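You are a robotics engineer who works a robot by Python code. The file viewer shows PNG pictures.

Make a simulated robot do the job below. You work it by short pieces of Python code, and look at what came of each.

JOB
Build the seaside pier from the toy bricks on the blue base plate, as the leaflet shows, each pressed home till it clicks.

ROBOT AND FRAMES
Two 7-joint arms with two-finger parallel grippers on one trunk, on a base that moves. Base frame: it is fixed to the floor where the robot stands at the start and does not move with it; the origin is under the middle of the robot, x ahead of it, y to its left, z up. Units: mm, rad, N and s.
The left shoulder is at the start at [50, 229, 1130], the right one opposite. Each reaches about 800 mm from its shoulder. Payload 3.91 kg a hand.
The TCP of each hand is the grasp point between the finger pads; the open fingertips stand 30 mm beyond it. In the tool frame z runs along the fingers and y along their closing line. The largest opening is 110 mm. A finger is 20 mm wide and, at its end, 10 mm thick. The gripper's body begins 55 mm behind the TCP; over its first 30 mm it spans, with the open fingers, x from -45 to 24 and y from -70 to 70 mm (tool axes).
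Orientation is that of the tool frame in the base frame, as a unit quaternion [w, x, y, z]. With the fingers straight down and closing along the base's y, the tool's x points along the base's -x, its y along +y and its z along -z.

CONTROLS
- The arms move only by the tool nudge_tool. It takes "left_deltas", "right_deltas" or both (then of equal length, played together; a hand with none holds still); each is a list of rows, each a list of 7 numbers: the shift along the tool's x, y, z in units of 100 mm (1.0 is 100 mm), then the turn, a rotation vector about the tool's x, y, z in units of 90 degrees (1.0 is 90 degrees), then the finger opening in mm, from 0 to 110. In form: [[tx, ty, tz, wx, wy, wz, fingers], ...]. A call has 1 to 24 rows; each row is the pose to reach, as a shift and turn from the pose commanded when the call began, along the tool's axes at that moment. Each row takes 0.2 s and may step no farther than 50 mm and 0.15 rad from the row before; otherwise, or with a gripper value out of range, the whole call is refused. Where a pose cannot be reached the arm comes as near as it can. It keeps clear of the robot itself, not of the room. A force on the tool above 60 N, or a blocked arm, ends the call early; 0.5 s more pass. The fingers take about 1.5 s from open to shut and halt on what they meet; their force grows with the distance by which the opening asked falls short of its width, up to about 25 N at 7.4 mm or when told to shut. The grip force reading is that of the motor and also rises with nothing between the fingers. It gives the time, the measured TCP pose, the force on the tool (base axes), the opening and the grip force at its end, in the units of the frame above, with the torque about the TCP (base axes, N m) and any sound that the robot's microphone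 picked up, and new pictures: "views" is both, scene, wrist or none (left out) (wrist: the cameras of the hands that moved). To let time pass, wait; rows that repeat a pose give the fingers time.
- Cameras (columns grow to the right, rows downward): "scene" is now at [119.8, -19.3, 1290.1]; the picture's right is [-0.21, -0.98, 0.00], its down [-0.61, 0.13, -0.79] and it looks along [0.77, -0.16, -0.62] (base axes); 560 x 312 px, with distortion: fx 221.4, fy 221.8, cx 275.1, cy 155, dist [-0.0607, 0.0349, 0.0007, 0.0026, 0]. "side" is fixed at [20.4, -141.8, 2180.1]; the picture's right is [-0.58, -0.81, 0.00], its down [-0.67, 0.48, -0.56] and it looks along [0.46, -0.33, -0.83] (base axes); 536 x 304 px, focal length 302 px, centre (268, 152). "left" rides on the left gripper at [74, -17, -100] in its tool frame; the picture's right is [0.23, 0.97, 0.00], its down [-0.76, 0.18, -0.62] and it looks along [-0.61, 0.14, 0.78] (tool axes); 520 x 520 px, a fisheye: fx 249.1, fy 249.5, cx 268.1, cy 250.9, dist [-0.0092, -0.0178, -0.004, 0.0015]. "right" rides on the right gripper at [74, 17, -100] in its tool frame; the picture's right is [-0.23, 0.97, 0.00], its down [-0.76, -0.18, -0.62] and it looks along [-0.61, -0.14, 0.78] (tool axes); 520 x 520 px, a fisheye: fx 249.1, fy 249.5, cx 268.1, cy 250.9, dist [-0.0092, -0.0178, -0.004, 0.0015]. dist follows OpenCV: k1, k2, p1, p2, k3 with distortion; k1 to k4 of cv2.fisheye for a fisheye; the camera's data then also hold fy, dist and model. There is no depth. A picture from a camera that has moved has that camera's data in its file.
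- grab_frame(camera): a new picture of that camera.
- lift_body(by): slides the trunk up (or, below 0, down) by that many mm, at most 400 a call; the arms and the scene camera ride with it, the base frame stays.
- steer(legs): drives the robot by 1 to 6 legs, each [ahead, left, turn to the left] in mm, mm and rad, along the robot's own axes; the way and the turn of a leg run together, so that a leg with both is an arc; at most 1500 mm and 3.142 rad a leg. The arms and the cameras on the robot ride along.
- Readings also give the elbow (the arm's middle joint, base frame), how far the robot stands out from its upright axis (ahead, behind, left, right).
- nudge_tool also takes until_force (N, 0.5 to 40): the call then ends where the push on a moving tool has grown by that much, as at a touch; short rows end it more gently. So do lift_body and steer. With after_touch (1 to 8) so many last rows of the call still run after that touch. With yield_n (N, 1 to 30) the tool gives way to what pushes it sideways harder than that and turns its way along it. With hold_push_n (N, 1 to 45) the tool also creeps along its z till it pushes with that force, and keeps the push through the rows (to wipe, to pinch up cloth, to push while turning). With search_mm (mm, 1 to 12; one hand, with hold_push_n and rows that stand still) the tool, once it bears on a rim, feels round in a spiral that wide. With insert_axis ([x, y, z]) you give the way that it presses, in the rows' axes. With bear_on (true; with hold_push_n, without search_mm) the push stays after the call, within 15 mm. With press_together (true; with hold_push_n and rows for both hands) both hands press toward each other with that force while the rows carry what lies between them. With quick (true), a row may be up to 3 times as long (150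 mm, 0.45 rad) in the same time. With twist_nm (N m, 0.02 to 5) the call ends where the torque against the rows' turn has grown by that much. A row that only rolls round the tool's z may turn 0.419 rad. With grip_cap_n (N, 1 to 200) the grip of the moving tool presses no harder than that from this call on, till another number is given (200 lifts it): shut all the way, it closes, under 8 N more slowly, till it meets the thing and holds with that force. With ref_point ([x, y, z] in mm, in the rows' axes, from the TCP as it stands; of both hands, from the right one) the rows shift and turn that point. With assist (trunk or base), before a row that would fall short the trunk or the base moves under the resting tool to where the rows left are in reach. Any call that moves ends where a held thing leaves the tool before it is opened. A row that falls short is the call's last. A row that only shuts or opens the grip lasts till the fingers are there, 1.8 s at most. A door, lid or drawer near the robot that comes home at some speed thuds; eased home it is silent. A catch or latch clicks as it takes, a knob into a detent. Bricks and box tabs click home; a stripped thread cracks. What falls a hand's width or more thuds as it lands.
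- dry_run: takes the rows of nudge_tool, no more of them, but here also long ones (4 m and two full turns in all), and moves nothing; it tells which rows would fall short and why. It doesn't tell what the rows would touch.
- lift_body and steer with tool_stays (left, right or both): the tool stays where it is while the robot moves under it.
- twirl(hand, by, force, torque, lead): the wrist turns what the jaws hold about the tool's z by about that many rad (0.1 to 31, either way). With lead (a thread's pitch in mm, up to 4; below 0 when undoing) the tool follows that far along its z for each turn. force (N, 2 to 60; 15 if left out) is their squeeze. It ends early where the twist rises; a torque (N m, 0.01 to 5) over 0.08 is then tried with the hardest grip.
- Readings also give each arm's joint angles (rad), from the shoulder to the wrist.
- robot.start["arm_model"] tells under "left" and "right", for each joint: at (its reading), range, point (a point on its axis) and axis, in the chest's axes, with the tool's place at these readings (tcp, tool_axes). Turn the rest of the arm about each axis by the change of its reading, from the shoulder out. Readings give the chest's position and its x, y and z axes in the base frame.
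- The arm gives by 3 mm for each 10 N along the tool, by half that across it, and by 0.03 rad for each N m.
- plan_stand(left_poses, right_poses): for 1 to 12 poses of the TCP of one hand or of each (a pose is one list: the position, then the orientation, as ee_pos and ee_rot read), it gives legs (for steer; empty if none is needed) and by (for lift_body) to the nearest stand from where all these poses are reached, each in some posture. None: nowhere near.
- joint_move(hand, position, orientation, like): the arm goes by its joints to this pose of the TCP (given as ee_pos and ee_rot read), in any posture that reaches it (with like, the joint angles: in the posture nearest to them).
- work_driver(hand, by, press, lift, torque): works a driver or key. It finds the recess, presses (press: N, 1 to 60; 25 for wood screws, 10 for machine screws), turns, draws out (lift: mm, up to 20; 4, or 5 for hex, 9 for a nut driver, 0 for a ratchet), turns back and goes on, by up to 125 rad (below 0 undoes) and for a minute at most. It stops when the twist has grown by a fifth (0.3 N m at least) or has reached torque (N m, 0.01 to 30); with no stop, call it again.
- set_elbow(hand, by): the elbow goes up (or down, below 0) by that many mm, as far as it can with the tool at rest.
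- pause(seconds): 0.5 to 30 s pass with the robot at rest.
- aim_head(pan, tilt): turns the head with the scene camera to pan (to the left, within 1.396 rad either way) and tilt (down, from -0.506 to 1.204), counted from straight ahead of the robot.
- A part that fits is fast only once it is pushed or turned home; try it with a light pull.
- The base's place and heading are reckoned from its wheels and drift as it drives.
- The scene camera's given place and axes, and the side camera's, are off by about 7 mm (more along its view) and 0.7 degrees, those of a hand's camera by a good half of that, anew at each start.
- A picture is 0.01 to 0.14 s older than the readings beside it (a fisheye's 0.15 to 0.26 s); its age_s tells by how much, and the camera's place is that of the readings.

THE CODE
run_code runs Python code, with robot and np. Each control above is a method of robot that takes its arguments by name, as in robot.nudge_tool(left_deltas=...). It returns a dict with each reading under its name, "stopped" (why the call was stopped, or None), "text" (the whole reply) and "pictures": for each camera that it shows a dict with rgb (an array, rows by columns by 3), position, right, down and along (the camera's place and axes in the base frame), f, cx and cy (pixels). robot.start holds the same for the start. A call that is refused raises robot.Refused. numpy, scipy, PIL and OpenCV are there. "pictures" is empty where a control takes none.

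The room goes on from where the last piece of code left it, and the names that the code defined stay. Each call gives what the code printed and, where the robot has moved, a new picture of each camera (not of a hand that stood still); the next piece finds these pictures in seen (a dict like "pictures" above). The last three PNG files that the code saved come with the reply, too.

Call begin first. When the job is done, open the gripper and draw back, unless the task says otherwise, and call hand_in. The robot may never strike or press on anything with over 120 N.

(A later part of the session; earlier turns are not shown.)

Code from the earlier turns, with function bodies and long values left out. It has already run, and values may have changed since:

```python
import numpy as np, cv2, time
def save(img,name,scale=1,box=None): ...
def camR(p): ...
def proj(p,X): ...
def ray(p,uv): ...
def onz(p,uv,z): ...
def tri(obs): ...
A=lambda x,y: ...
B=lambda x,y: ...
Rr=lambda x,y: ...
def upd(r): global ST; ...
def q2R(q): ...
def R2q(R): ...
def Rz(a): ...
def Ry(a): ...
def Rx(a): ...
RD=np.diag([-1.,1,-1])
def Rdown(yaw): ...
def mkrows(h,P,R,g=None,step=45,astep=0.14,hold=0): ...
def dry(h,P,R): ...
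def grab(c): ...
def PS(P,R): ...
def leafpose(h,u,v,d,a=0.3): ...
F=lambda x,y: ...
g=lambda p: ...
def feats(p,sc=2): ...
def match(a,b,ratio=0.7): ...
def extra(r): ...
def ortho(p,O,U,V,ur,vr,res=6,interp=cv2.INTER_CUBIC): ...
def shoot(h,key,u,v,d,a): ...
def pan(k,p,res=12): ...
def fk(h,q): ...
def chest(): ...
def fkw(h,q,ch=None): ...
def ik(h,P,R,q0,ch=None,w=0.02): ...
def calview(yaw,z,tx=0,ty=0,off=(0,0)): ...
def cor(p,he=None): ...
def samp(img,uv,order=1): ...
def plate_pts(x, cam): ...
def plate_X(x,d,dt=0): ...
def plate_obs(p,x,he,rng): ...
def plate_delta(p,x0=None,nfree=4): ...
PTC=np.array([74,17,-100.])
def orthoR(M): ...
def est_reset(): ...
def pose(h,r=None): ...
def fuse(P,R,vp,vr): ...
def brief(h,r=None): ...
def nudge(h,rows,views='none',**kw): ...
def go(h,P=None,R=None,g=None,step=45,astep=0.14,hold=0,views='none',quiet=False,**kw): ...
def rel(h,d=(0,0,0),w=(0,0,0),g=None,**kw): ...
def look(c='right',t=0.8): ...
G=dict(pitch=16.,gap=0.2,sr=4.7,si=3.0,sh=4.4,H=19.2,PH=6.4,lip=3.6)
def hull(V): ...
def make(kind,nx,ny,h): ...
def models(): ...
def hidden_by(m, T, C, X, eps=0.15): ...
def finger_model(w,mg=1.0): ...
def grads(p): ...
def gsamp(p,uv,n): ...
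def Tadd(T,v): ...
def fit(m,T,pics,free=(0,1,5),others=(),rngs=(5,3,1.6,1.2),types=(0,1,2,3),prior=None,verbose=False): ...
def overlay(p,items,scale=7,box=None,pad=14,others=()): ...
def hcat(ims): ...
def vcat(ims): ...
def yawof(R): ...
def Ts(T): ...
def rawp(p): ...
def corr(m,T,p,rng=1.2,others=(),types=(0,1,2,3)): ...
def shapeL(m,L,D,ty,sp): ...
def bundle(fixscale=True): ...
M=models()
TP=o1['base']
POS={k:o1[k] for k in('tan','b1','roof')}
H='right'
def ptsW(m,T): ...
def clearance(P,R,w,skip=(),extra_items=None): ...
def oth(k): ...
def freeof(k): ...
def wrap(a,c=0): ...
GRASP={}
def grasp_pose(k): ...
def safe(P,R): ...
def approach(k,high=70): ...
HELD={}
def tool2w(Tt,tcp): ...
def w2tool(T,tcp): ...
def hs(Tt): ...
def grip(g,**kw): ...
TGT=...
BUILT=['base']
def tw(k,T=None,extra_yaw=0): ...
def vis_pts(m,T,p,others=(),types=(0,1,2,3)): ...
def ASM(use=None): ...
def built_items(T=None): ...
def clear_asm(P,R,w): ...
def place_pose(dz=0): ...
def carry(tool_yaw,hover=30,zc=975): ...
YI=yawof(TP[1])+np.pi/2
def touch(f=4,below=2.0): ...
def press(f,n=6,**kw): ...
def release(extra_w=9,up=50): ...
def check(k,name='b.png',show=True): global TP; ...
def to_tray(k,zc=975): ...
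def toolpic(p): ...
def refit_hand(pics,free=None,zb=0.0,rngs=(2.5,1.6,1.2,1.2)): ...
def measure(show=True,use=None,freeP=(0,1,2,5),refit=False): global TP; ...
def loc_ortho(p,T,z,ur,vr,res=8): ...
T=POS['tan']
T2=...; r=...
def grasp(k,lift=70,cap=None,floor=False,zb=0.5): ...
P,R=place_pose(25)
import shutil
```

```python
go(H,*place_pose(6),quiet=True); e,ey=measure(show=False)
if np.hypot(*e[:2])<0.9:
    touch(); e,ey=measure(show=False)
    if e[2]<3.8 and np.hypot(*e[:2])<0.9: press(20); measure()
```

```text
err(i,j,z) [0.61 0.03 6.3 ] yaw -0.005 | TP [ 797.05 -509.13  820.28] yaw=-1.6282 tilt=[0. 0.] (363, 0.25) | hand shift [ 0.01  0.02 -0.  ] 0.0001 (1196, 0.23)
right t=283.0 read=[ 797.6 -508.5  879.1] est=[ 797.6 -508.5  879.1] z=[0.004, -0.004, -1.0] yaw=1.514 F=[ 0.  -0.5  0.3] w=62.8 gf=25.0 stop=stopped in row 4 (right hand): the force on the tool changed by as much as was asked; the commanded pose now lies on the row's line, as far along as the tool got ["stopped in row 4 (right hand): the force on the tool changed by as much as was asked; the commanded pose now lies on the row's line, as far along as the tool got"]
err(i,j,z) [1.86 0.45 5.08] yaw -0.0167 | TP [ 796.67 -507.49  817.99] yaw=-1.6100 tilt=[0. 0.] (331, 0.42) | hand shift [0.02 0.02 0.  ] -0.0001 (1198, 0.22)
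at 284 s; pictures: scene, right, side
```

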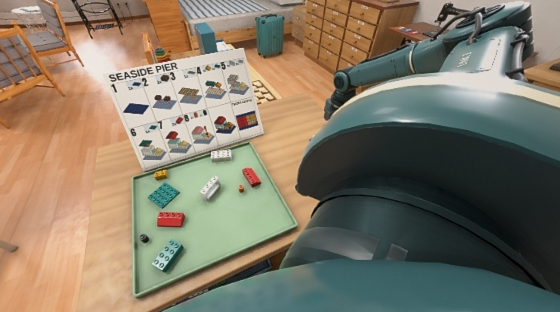

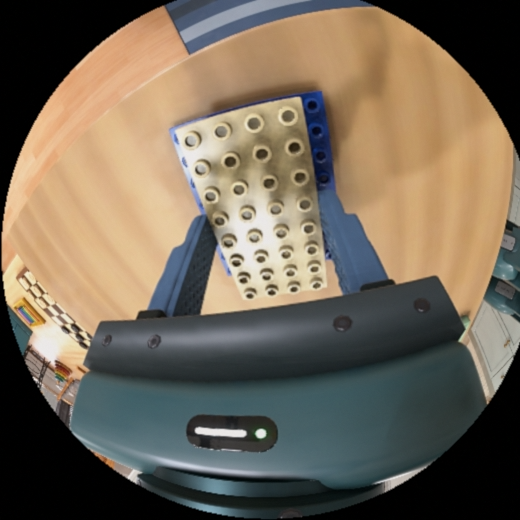

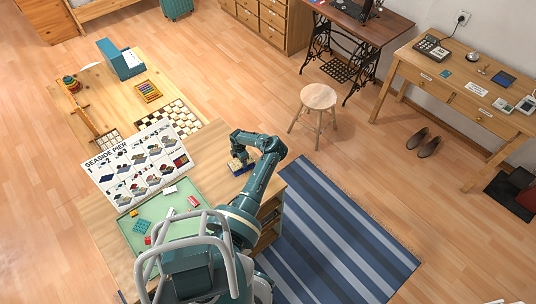

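```python
p=HELD['pics'][-1]; Th=tool2w(HELD['T'],p['tcp'])
def score(m,T,p,others=()):
    L,D,ty=vis_pts(m,T,p,others); uv=proj(p,L@T[1].T+T[0]); t=proj(p,(L+.1*D)@T[1].T+T[0])-uv; n=np.c_[t[:,1],-t[:,0]]; n/=np.linalg.norm(n,axis=1)[:,None]+1e-12
    return float(np.sqrt(gsamp(p,uv[:,None],n[:,None])).mean())
def multifit(m,T0,p,others=(),free=(0,1,2,5),d=1.2,verbose=False):
    res=[]
    for o in [(0,0),(d,0),(-d,0),(0,d),(0,-d)]:
        T=fit(m,(T0[0]+[o[0],o[1],0],T0[1]),[p],free=free,others=others,rngs=(2,1.6,1.2,1.2)); res.append((score(m,T,p,others),fit.info,T))
        if verbose: print(round(res[-1][0],3),fit.info,Ts(T))
    b=max(res,key=lambda r:r[0]); fit.info=b[1]; return b[2]
TP=multifit(ASM(),(np.array([797,-509,820.3]),Rz(-1.631)),p,[(M['tan'],Th)],verbose=True)
T=tw('tan',extra_yaw=HELD['ey']); print(TP[1].T@(Th[0]-T[0]),wrap(yawof(Th[1])-yawof(T[1])))
save(overlay(p,built_items()+[(M['tan'],Th)],6),'a.png')
```

```text
4.86 (333, 0.19) [ 797.02 -508.76  818.78] yaw=-1.6230 tilt=[0. 0.]
4.857 (340, 0.19) [ 797.02 -508.76  818.8 ] yaw=-1.6229 tilt=[0. 0.]
4.725 (237, 0.34) [ 795.67 -507.34  818.  ] yaw=-1.6251 tilt=[0. 0.]
4.879 (282, 0.21) [ 797.24 -507.23  818.72] yaw=-1.6273 tilt=[0. 0.]
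4.86 (330, 0.2) [ 797.02 -508.76  818.81] yaw=-1.6232 tilt=[0. 0.]
[ 2.14 -0.07  4.35] 0.0005953489426984149
at 284 s; pictures: a.png
```

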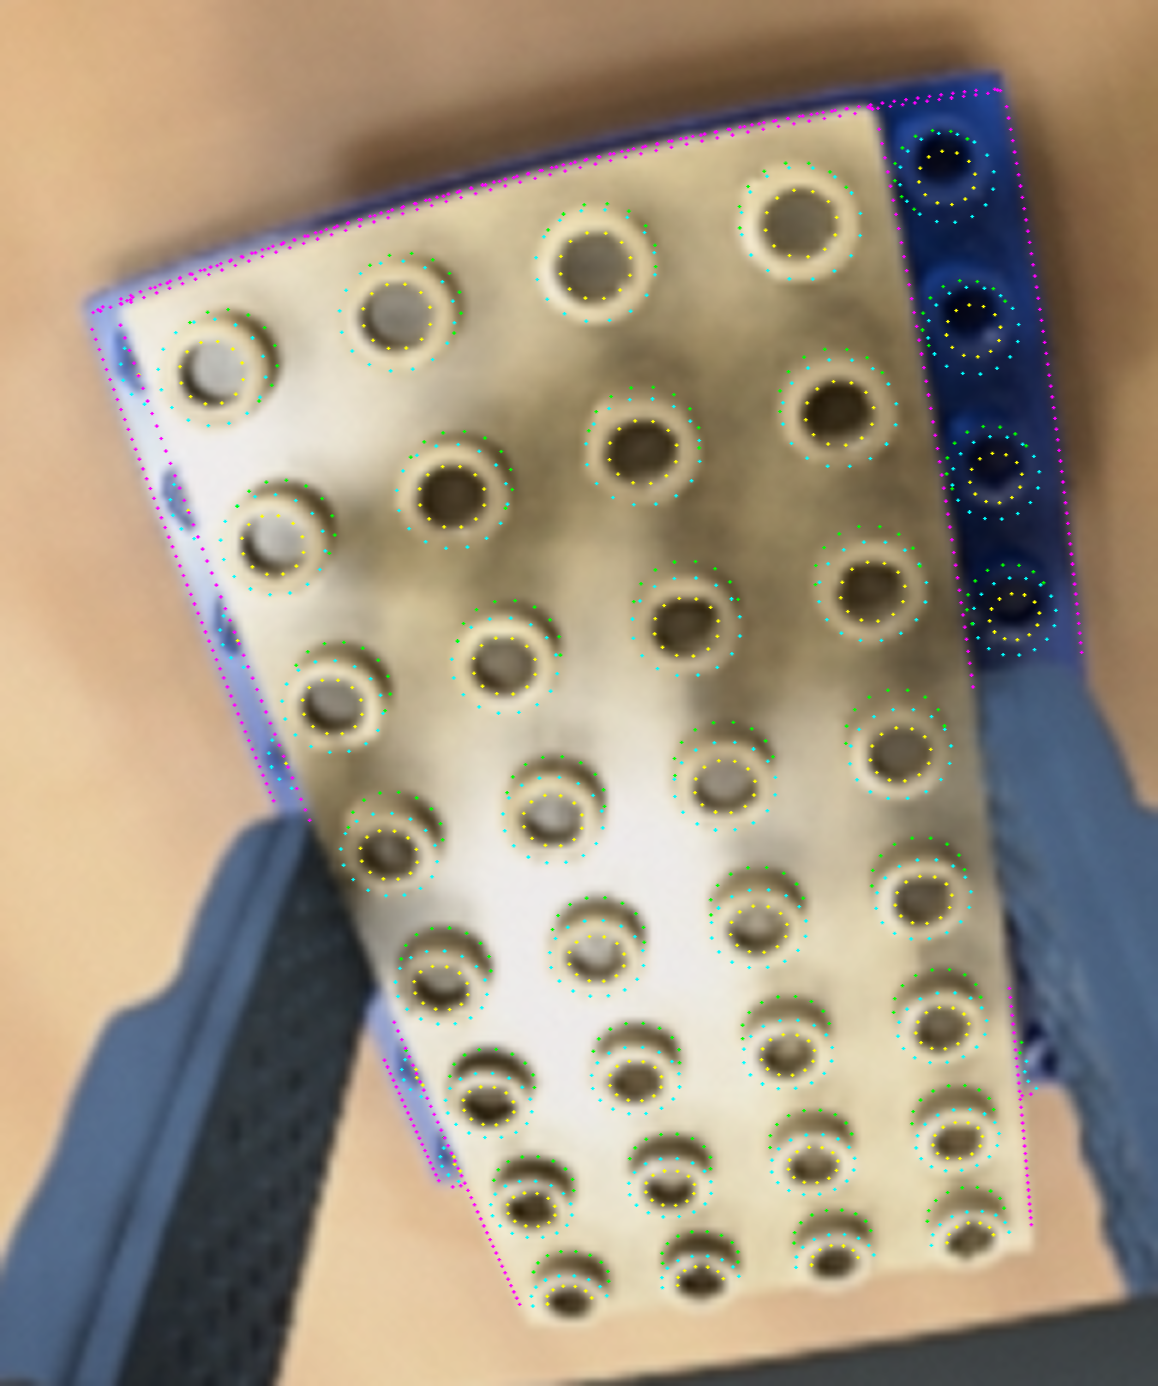

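```python
def inflated(m,d=1.6):
    q=dict(m); q['solids']=[np.c_[e[:,:3],e[:,3]-d] for e in m['solids']]; return q
def measure(show=True,use=None,freeP=(0,1,2,5),refit=False,p=None):
    global TP
    k=HELD['k']
    if p is None: p=cor(look()); HELD['pics'].append(p)
    Th=tool2w(HELD['T'],p['tcp'])
    Tc=fit(M[k],Th,[p],free=freeof(k),rngs=(2.5,1.6,1.2)); i1=fit.info; Tct=w2tool(Tc,p['tcp'])
    if refit: HELD['T']=Tct; Th=Tc
    TP=multifit(ASM(use),TP,p,[(inflated(M[k]),Th)],free=freeP)
    T=tw(k,extra_yaw=HELD['ey']); e=TP[1].T@(Th[0]-T[0]); ey=wrap(yawof(Th[1])-yawof(T[1]))
    print('err(i,j,z)',e,'yaw',round(ey,4),'| TP',Ts(TP),fit.info,'| hand shift',Tct[0]-HELD['T'][0],round(wrap(yawof(Tc[1])-yawof(Th[1])),4),i1)
    if show: save(overlay(p,built_items()+[(M[k],Th)],6),'a.png')
    return e,ey
for p in HELD['pics'][-3:]:
    TP=(np.array([797,-509.2,820.]),Rz(-1.63)); measure(p=p)
```

```text
err(i,j,z) [-0.99  0.13  9.3 ] yaw -0.0044 | TP [ 796.56 -509.95  820.01] yaw=-1.6306 tilt=[0. 0.] (316, 0.2) | hand shift [0.01 0.02 0.  ] -0.0 (1179, 0.23)
err(i,j,z) [0.52 0.12 6.64] yaw -0.0041 | TP [ 796.96 -509.22  819.94] yaw=-1.6291 tilt=[0. 0.] (179, 0.18) | hand shift [ 0.01  0.02 -0.  ] 0.0001 (1196, 0.23)
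err(i,j,z) [ 0.36 -0.03  4.24] yaw 0.0001 | TP [ 797.1  -509.01  818.83] yaw=-1.6268 tilt=[0. 0.] (236, 0.17) | hand shift [0.02 0.02 0.  ] -0.0001 (1198, 0.22)
at 284 s; pictures: a.png
```

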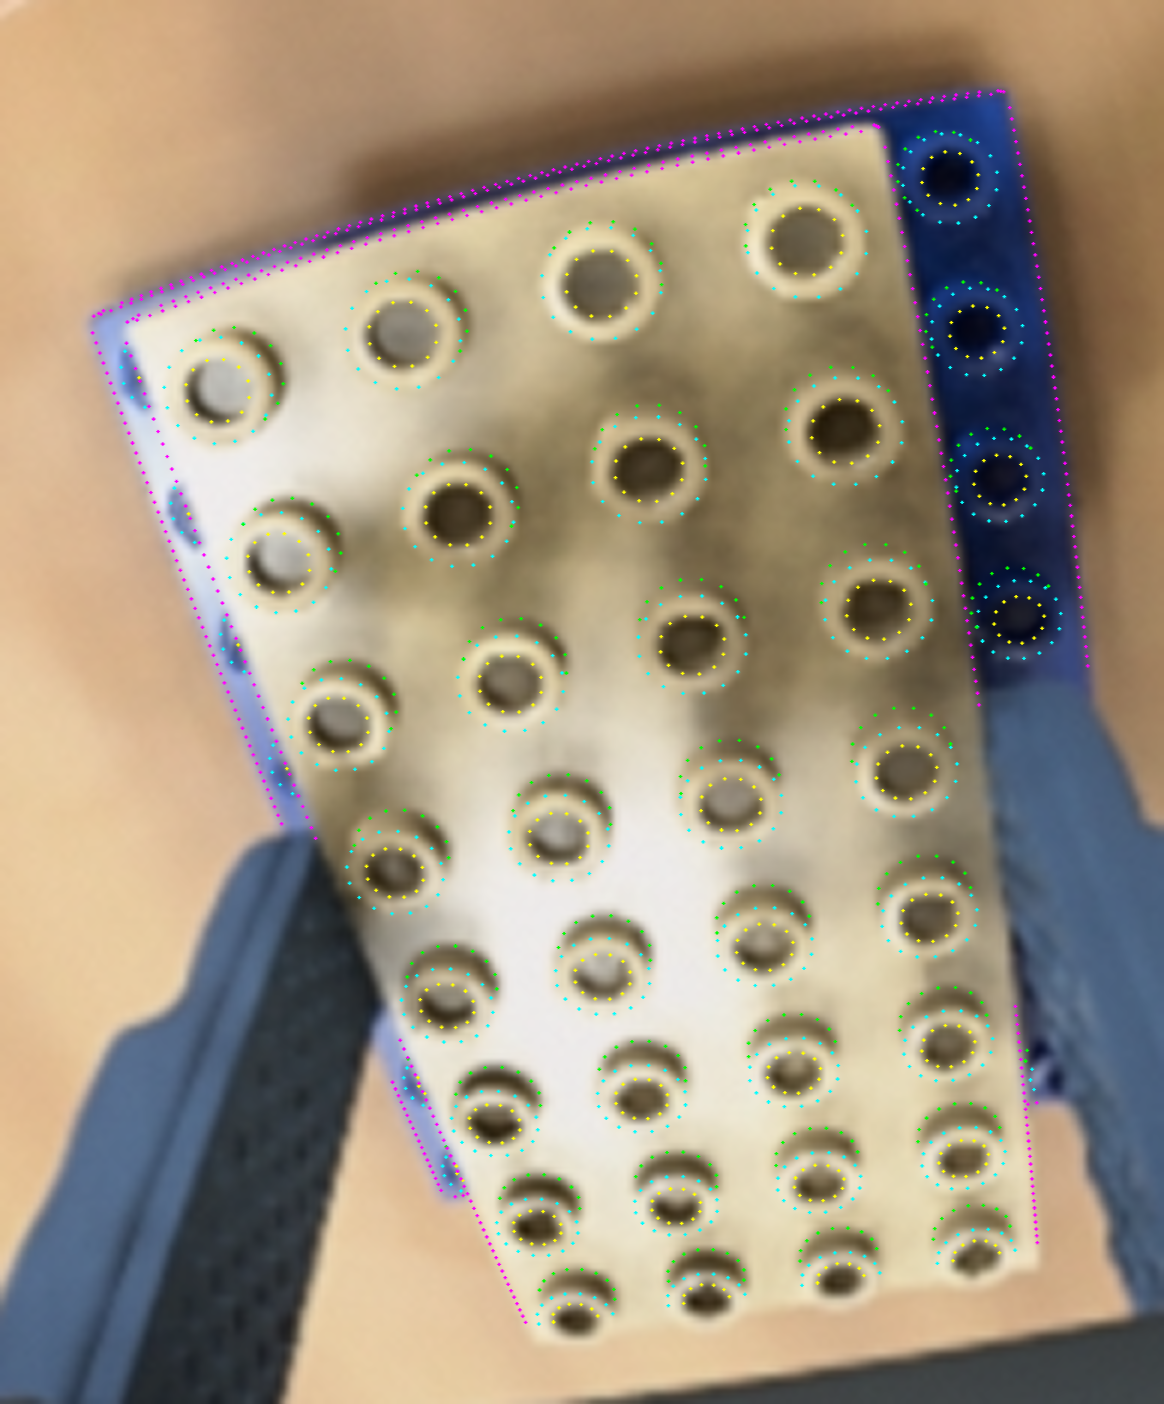

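```python
press(20,n=8); TP=(TP[0]+[0,0,1],TP[1]); measure()
```

```text
right t=285.6 read=[ 796.5 -509.9  880.6] est=[ 796.5 -509.9  880.6] z=[0.007, -0.004, -1.0] yaw=1.514 F=[-2.6  0.8 20.1] w=62.8 gf=25.1 stop=None [0.09, 0.11, 0.08] []
err(i,j,z) [ 0.34 -0.    3.64] yaw -0.0002 | TP [ 796.7  -509.86  819.94] yaw=-1.6290 tilt=[0. 0.] (242, 0.17) | hand shift [ 0.01  0.04 -0.  ] -0.0001 (1205, 0.22)
at 286 s; pictures: scene, side, a.png
```

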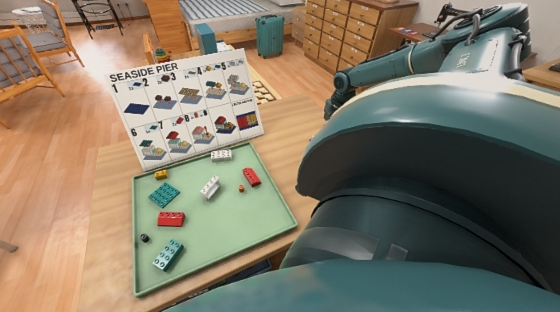

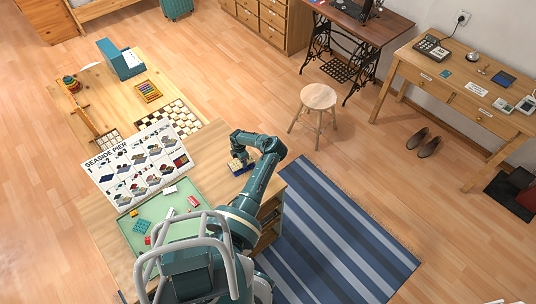

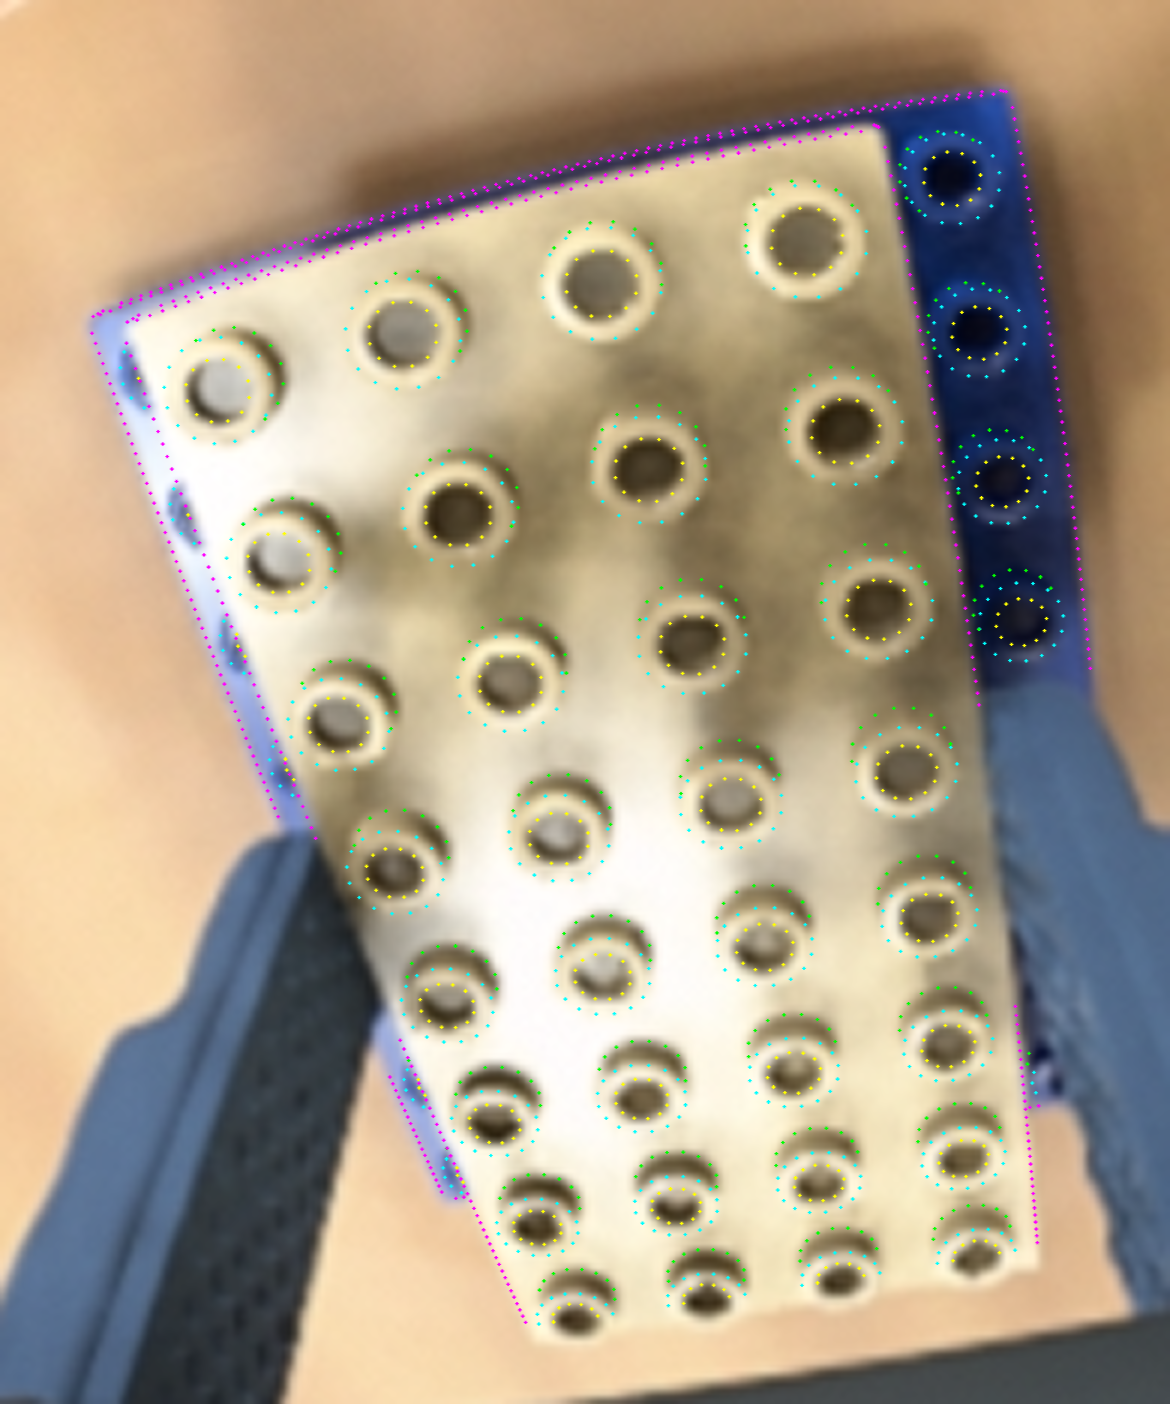

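```python
press(30,n=8); measure()
```

```text
right t=288.4 read=[ 798.4 -507.7  871.4] est=[ 798.4 -507.7  871.4] z=[0.005, -0.006, -1.0] yaw=1.513 F=[-2.9  0.9 21.7] w=63.0 gf=24.4 stop=None [0.01, 0.21, 0.06] ['heard: click']
err(i,j,z) [ 0.55  0.11 -5.82] yaw -0.0027 | TP [ 798.24 -508.68  820.63] yaw=-1.6266 tilt=[0. 0.] (338, 0.25) | hand shift [-0.45  0.88 -0.01] 0.0006 (683, 0.39)
at 289 s; pictures: scene, right, side, a.png
```

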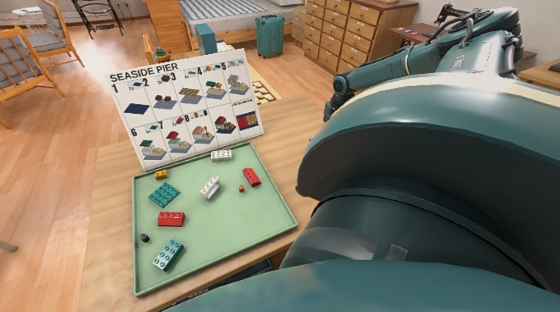

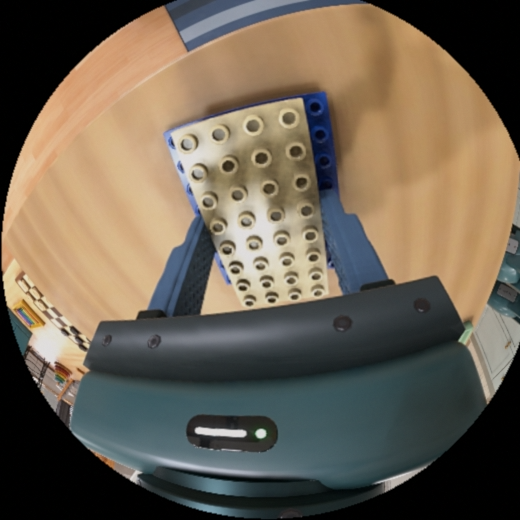

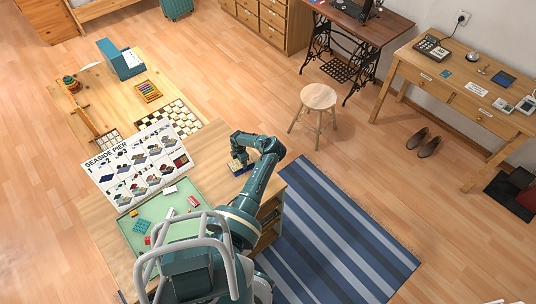

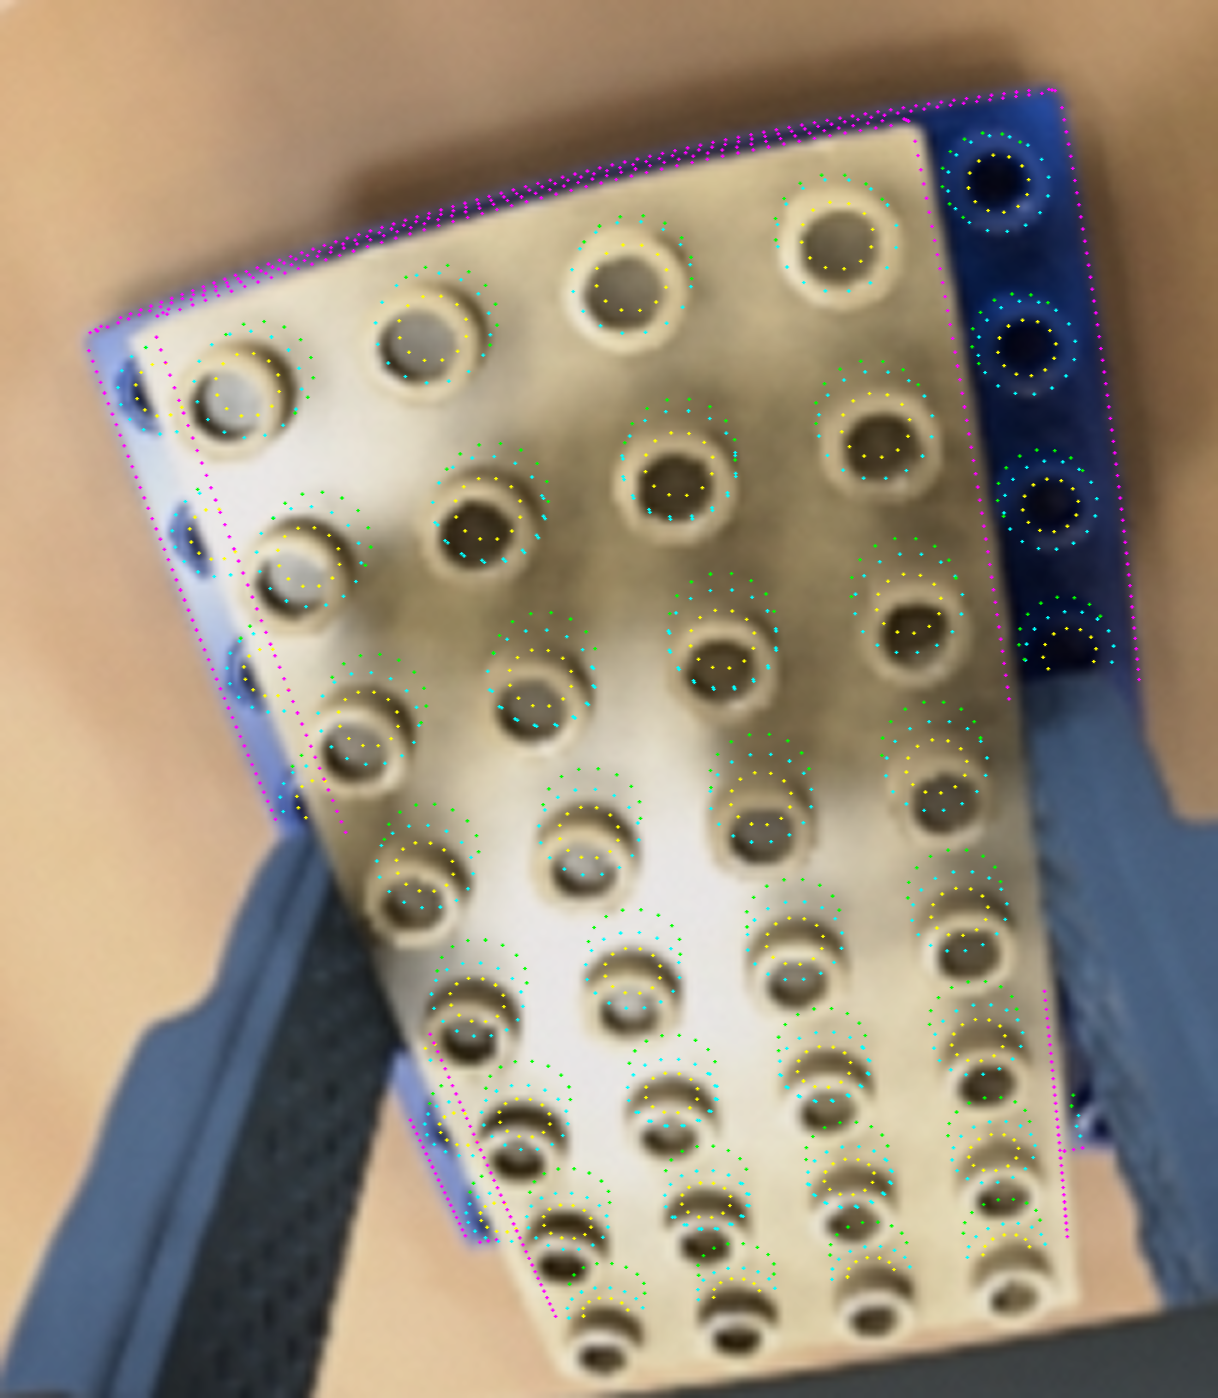

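```python
def check(k,name='b.png',show=True,p=None,free=None):
    global TP
    p=p or cor(look()); TP=multifit(ASM([j for j in BUILT if j!=k]),TP,p,others=[(inflated(M[k]),tw(k))]); T0=tw(k)
    ot=[(M[j],tw(j)) for j in BUILT if j!=k]
    T=multifit(M[k],T0,p,ot,free=free or ((0,1,2) if M[k]['kind']=='round' else (0,1,2,5)),d=0.8)
    print('check',k,TP[1].T@(T[0]-T0[0]),round(wrap(yawof(T[1])-yawof(T0[1])),4),'tilt',np.round((TP[1].T@T[1])[:2,2]*1000,1),fit.info,'TP',Ts(TP))
    if show: save(overlay(p,built_items(),6),name)
    return p
release()
# oblique side look from the front
def side_look(az,tilt=0.75,dist=60,zc=35,c=(0,0),g=100):
    R=Rz(az)@Ry(-tilt)@RD; C=TP[0]+TP[1]@np.array([c[0],c[1],zc]); P=C-R[:,2]*(30+dist)+np.array([0,0,25])
    p0,R0=pose(H); top_=TP[0][2]+max(TGT[k][0][2]+M[k]['h'] for k in BUILT)+60
    zc_=max(p0[2],top_,P[2]); go(H,[p0[0],p0[1],zc_],R0,g=g,quiet=True); safe([P[0],P[1],zc_],R); go(H,[P[0],P[1],zc_],R,quiet=True)
    print('clear',clear_asm(P,R,g),'cam z',(P+R@PTC)[2]); safe(P,R); go(H,P,R,step=25,quiet=True,until_force=None) if False else go(H,P,R,step=25,quiet=True)
    return cor(look())
p=side_look(YI,0.6,dist=70,zc=20); check('tan',name='c.png',p=p,free=range(6))
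save(p['rgb'],'a.png',5,(130,60,410,260))
```

```text
right t=291.4 read=[ 800.6 -510.9  870.7] est=[ 798.31 -508.65  871.47] z=[0.006, -0.006, -1.0] yaw=1.514 F=[ 1.4 -0.9 -0.8] w=71.8 gf=0.0 stop=None []
check tan [ 0.89 -0.13  1.22] -0.003 tilt [0. 0.] (1235, 0.2) TP [ 800.35 -509.19  819.8 ] yaw=-1.6244 tilt=[0. 0.]
clear [(64.0, 'tan'), (76.6, 'b1'), (77.0, 'b2')] cam z 988.086271881634
check tan [-0.04 -0.81  0.9 ] -0.0027 tilt [ -5.1 -10.8] (1203, 0.31) TP [ 800.05 -509.11  819.62] yaw=-1.6263 tilt=[0. 0.]
at 299 s; pictures: scene, right, side, b.png, c.png, a.png
```

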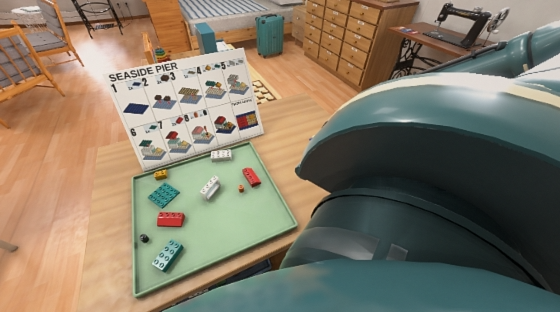

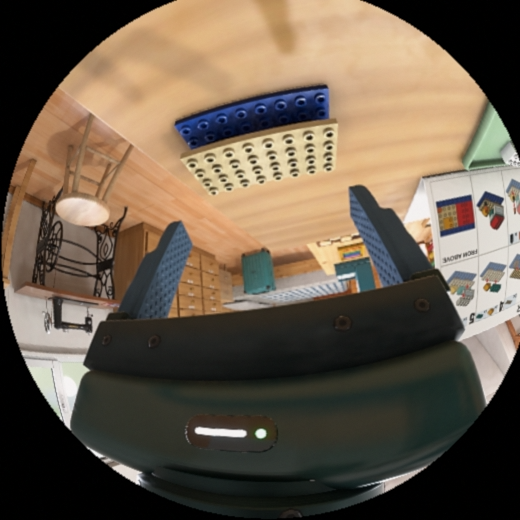

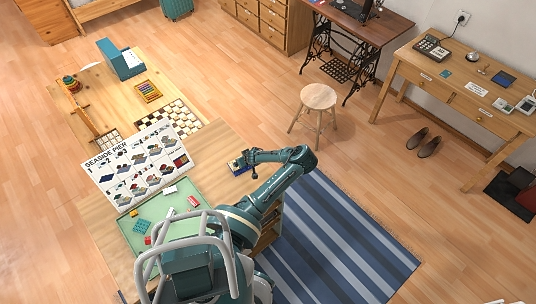

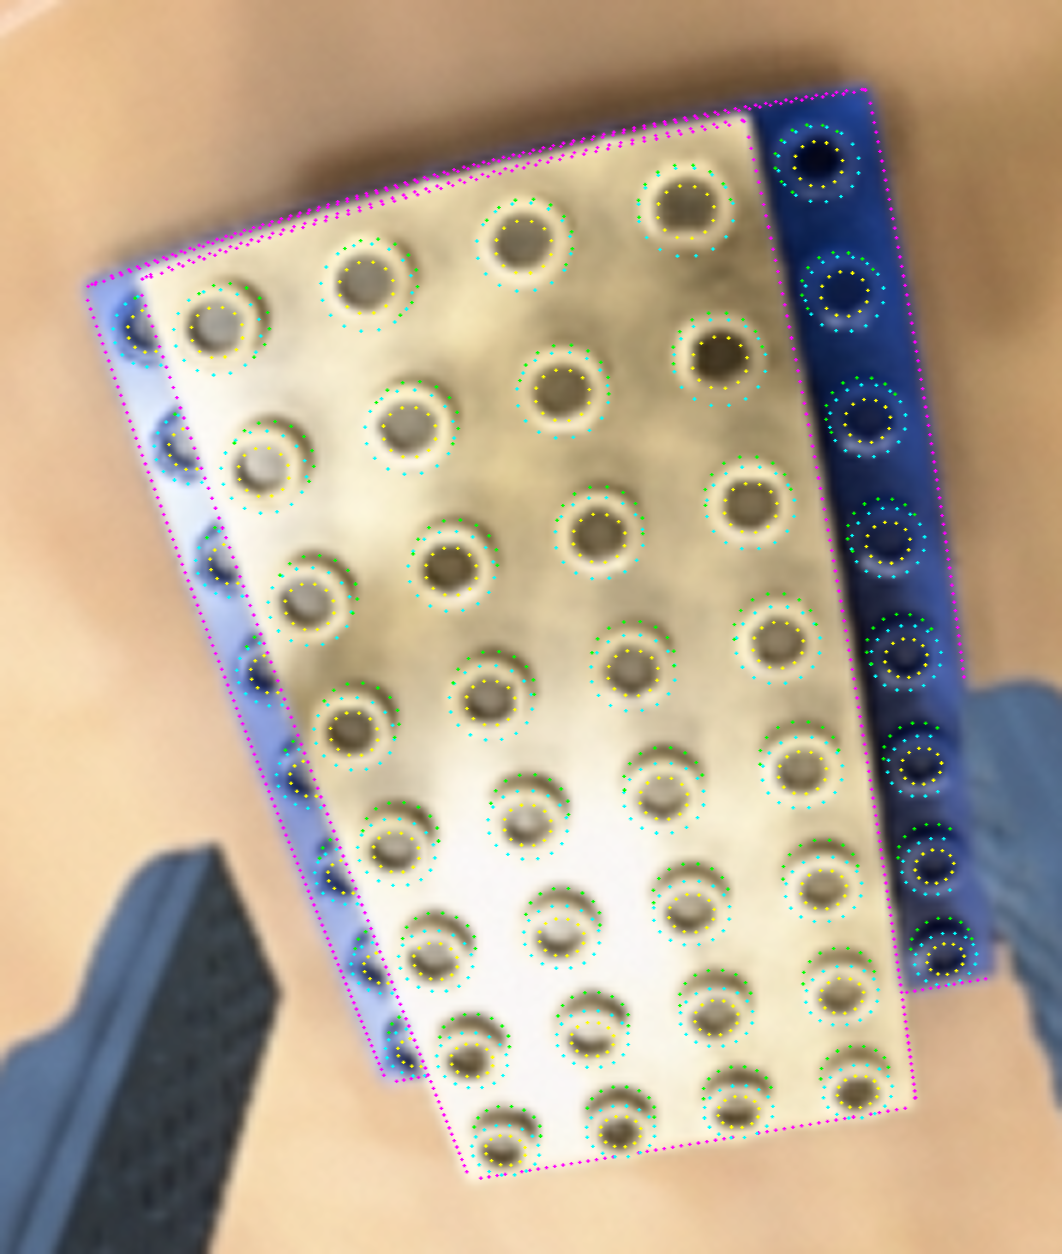

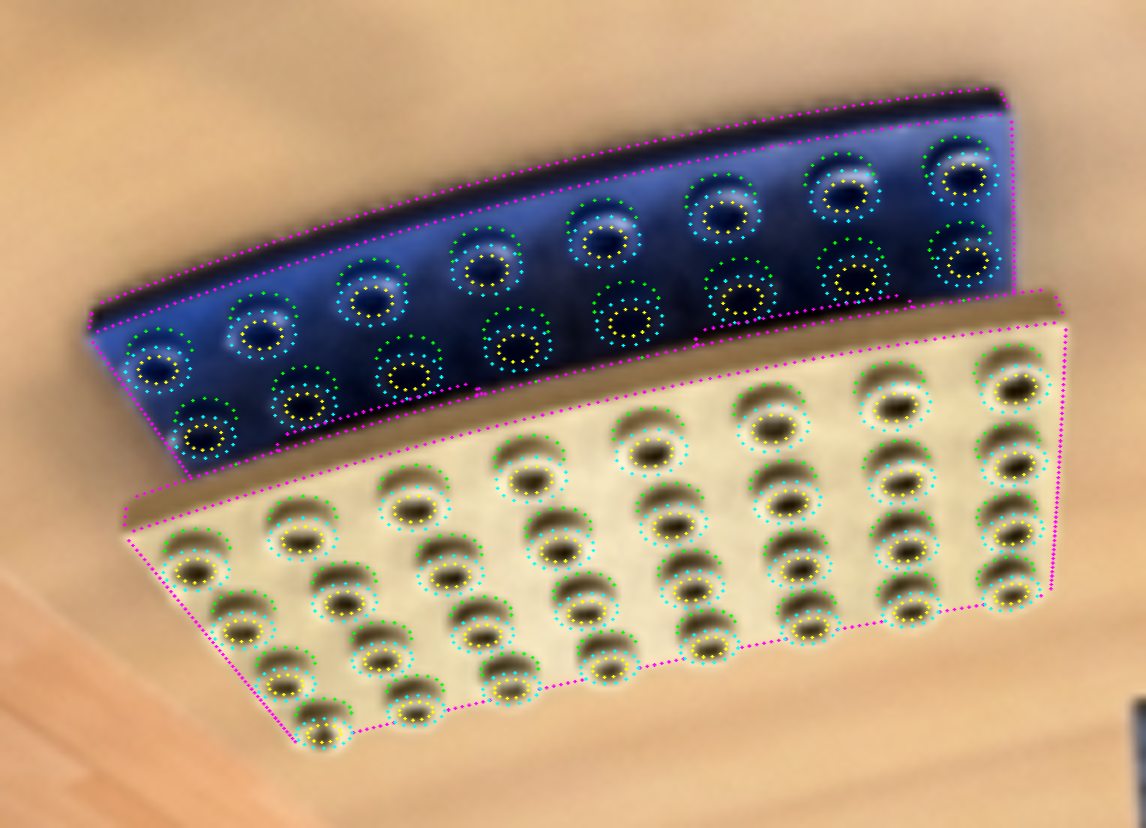

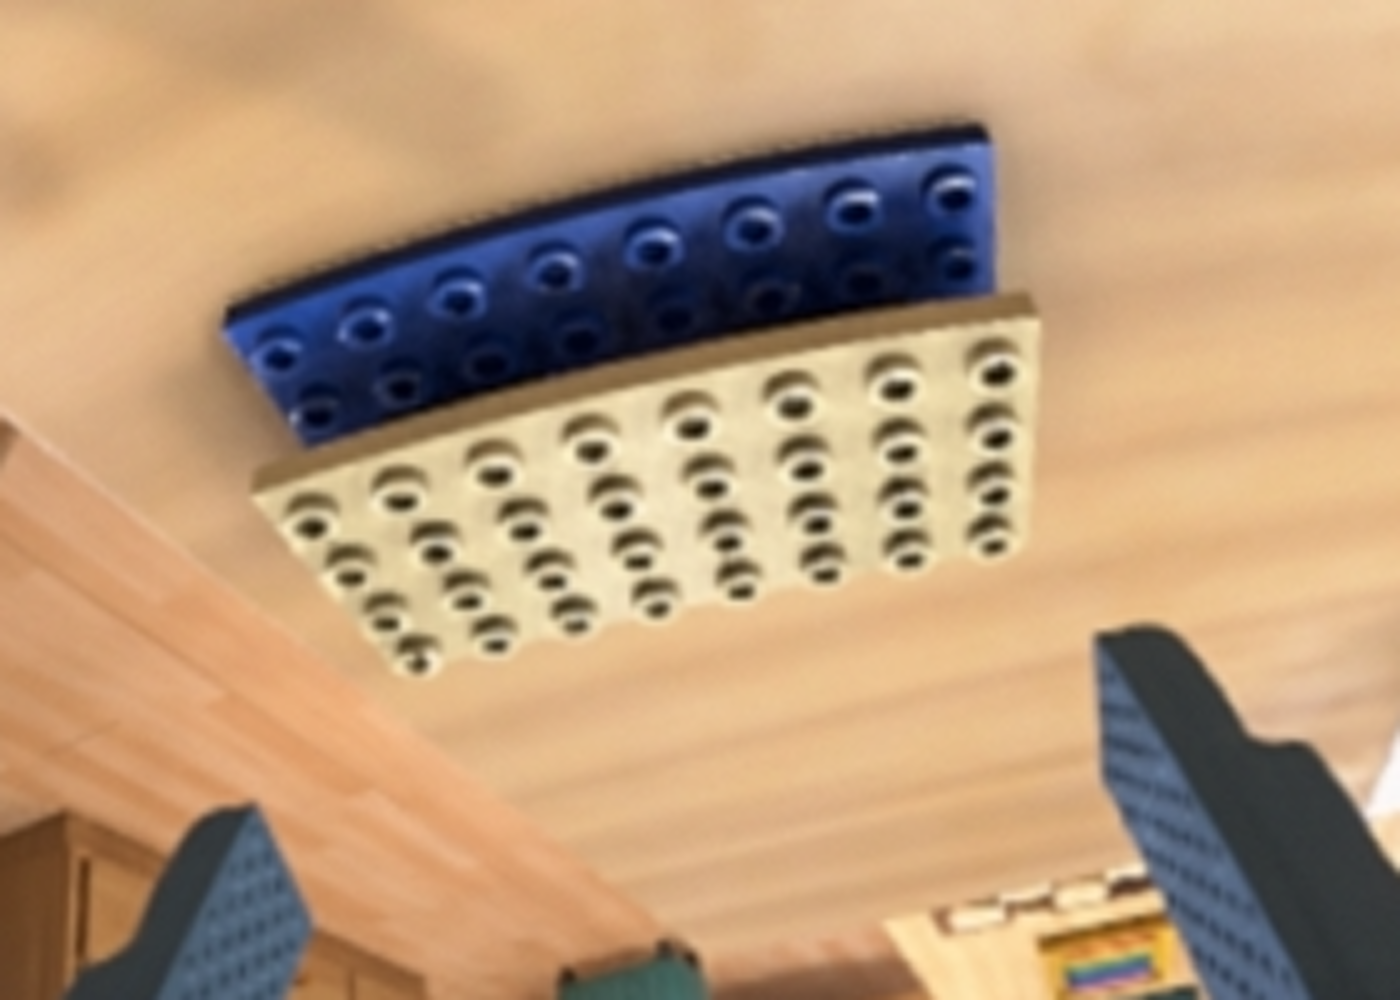

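```python
def thumb(xy,ztop,f,yaw,g=6,n=8,back=25):
    global TP
    C=TP[0]+TP[1]@np.array([xy[0],xy[1],ztop+G['sh']]); R=Rdown(yaw); P=C+[0,0,30]
    print('clear',clear_asm(P,R,g))
    p0,R0=pose(H); zc=max(p0[2],P[2]+back)
    if zc>p0[2]+1: go(H,[p0[0],p0[1],zc],R0,quiet=True)
    safe([P[0],P[1],zc],R); go(H,[P[0],P[1],zc],R,quiet=True); go(H,P+[0,0,back],R,g=g,hold=6,quiet=True); p=cor(look())
    TP=multifit(ASM(),TP,p); C=TP[0]+TP[1]@np.array([xy[0],xy[1],ztop+G['sh']]); P=C+[0,0,30]
    go(H,P+[0,0,7],R,step=8,quiet=True)
    r=go(H,P+[0,0,-4],R,step=1,until_force=3,quiet=True); p=cor(look()); T1=multifit(ASM(['base']),TP,p); z1=p['tcp'][0][2]-30-T1[0][2]
    r=press(f,n); p=cor(look()); T2=multifit(ASM(['base']),TP,p); z2=p['tcp'][0][2]-30-T2[0][2]
    print('tip height over table: before',round(z1,2),'after',round(z2,2),'nominal',round(ztop+G['sh'],2))
    rel(H,(0,0,back),step=8,quiet=True); return r
rel(H,(0,0,40))
thumb((-32,0),32,25,YI); thumb((32,0),32,25,YI); go(H,g=70,hold=5); rel(H,(0,0,20)); p=check('tan',free=range(6))
```

```text
right t=299.8 read=[ 744.7 -506.2  986.2] est=[ 743.56 -505.45  988.27] z=[0.56, -0.036, -0.827] yaw=-0.060 F=[ 0.9 -0.5 -0.5] w=100.0 gf=0.0 stop=None []
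clear [(0.0, 'tan'), (6.4, 'b1'), (25.6, 'base')]
right t=307.4 read=[ 801.7 -478.7  886.9] est=[ 801.7 -478.7  886.9] z=[-0.002, 0.002, -1.0] yaw=-0.064 F=[ 0.8  0.  -0.7] w=6.5 gf=0.0 stop=stopped in row 11 (right hand): the force on the tool changed by as much as was asked; the commanded pose now lies on the row's line, as far along as the tool got ["stopped in row 11 (right hand): the force on the tool changed by as much as was asked; the commanded pose now lies on the row's line, as far along as the tool got"]
right t=309.9 read=[ 802.8 -479.   885.7] est=[ 802.8 -479.   885.7] z=[-0.0, -0.002, -1.0] yaw=-0.068 F=[-4.8  0.2 24.7] w=6.5 gf=0.2 stop=None [-0.04, 0.21, 0.03] []
tip height over table: before 36.42 after 36.41 nominal 35.9
clear [(0.0, 'tan'), (6.4, 'b2'), (25.6, 'base')]
right t=319.1 read=[ 797.9 -541.2  886. ] est=[ 797.9 -541.2  886. ] z=[-0.002, 0.002, -1.0] yaw=-0.066 F=[-0.7  0.2  0.2] w=6.5 gf=0.1 stop=stopped in row 10 (right hand): the force on the tool changed by as much as was asked; the commanded pose now lies on the row's line, as far along as the tool got ["stopped in row 10 (right hand): the force on the tool changed by as much as was asked; the commanded pose now lies on the row's line, as far along as the tool got"]
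right t=321.8 read=[ 798.  -541.3  885.9] est=[ 798.  -541.3  885.9] z=[0.002, 0.002, -1.0] yaw=-0.066 F=[-5.   1.9 23.7] w=6.4 gf=0.1 stop=None [0.04, 0.2, 0.09] []
tip height over table: before 36.6 after 36.42 nominal 35.9
right t=325.8 read=[ 797.1 -540.9  898.1] est=[ 797.2 -541.   897.8] z=[0.0, 0.0, -1.0] yaw=-0.066 F=[-0.4 -0.8  0.4] w=69.6 gf=0.0 stop=None []
right t=326.5 read=[ 796.5 -541.3  918. ] est=[ 797.2 -541.   917.8] z=[0.0, 0.0, -1.0] yaw=-0.066 F=[ 0.4  0.4 -0.2] w=69.6 gf=0.2 stop=None []
check tan [ 0.13 -0.4   0.52] -0.001 tilt [-3.1 -0.9] (1120, 0.2) TP [ 800.48 -509.25  820.44] yaw=-1.6268 tilt=[0. 0.]
at 327 s; pictures: scene, right, side, b.png
```

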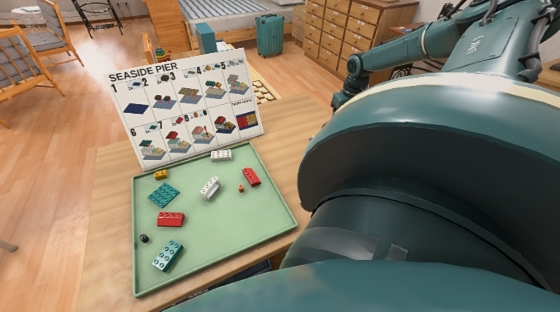

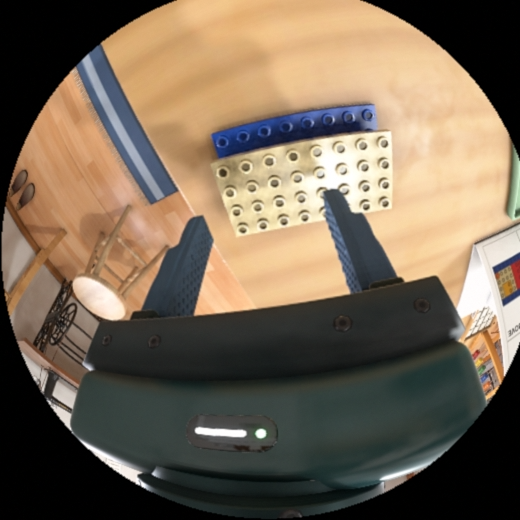

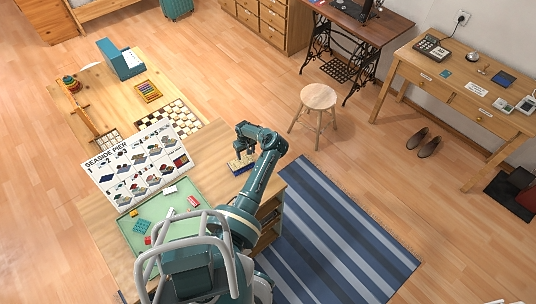

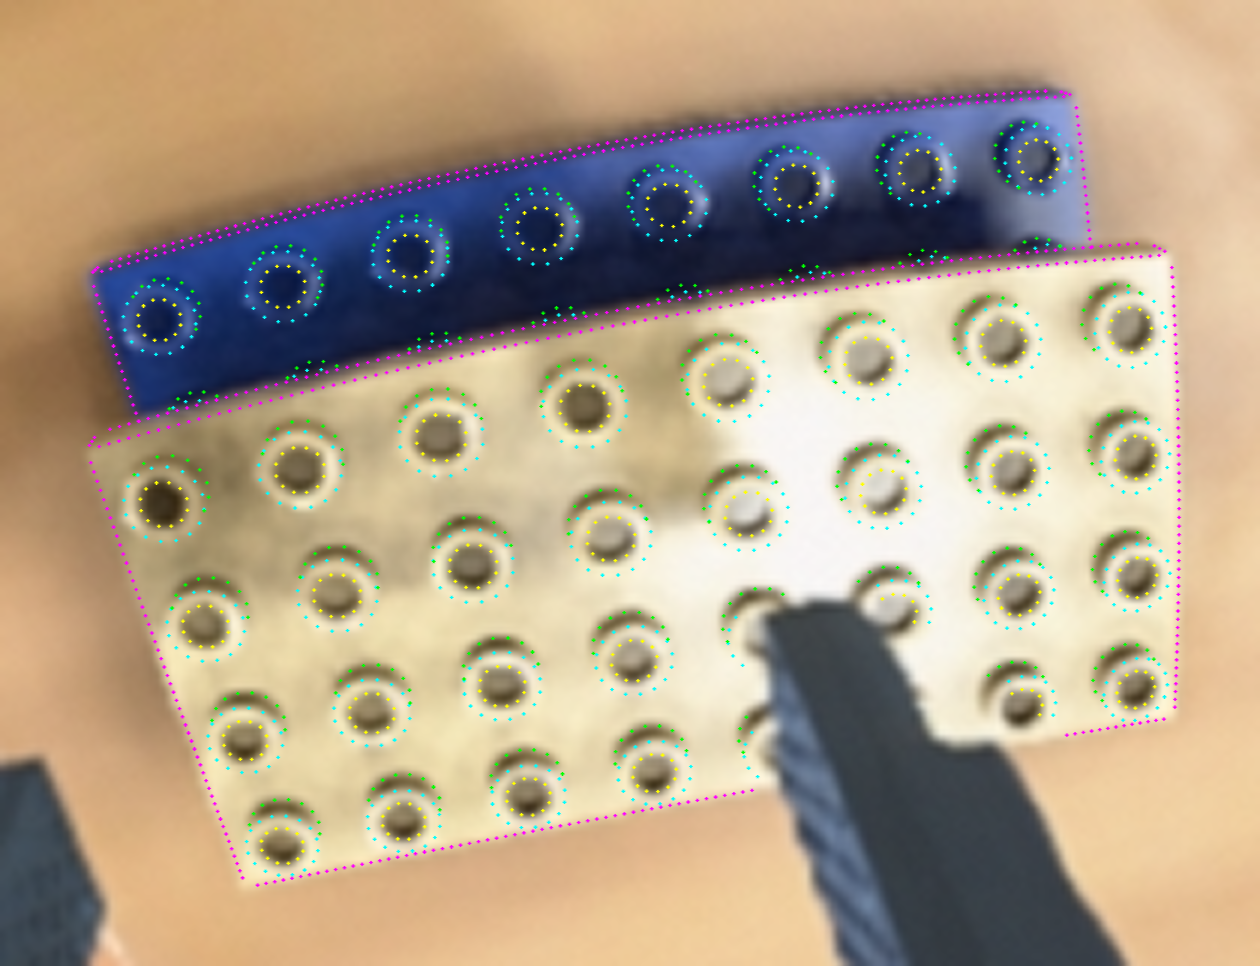

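```python
GRASP['teal']=dict(dyaw=np.pi,tip=6.5,open=44)
print(clearance(*grasp_pose('teal'),44,skip=('teal',)))
to_tray('teal'); approach('teal')
```

```text
[(38.1, 'black'), (51.3, 'r1'), (108.3, 'roof')]
clearance [(38.1, 'black'), (51.3, 'r1'), (108.3, 'roof')]
[594.14  45.29 826.  ] yaw=-0.7974 tilt=[0. 0.] (466, 0.22)
[593.95  44.97 826.  ] yaw=-0.7952 tilt=[0. 0.] (932, 0.29) right t=336.6 read=[593.5  46.3 896. ] est=[593.23  45.36 897.47] z=[0.001, -0.001, -1.0] yaw=2.345 F=[0.  0.3 0.2] w=43.3 gf=0.1 stop=None [1.042, 0.503, -1.375, 1.869, 1.11, -1.635, -0.457]
at 337 s; pictures: scene, right, side, a.png
```

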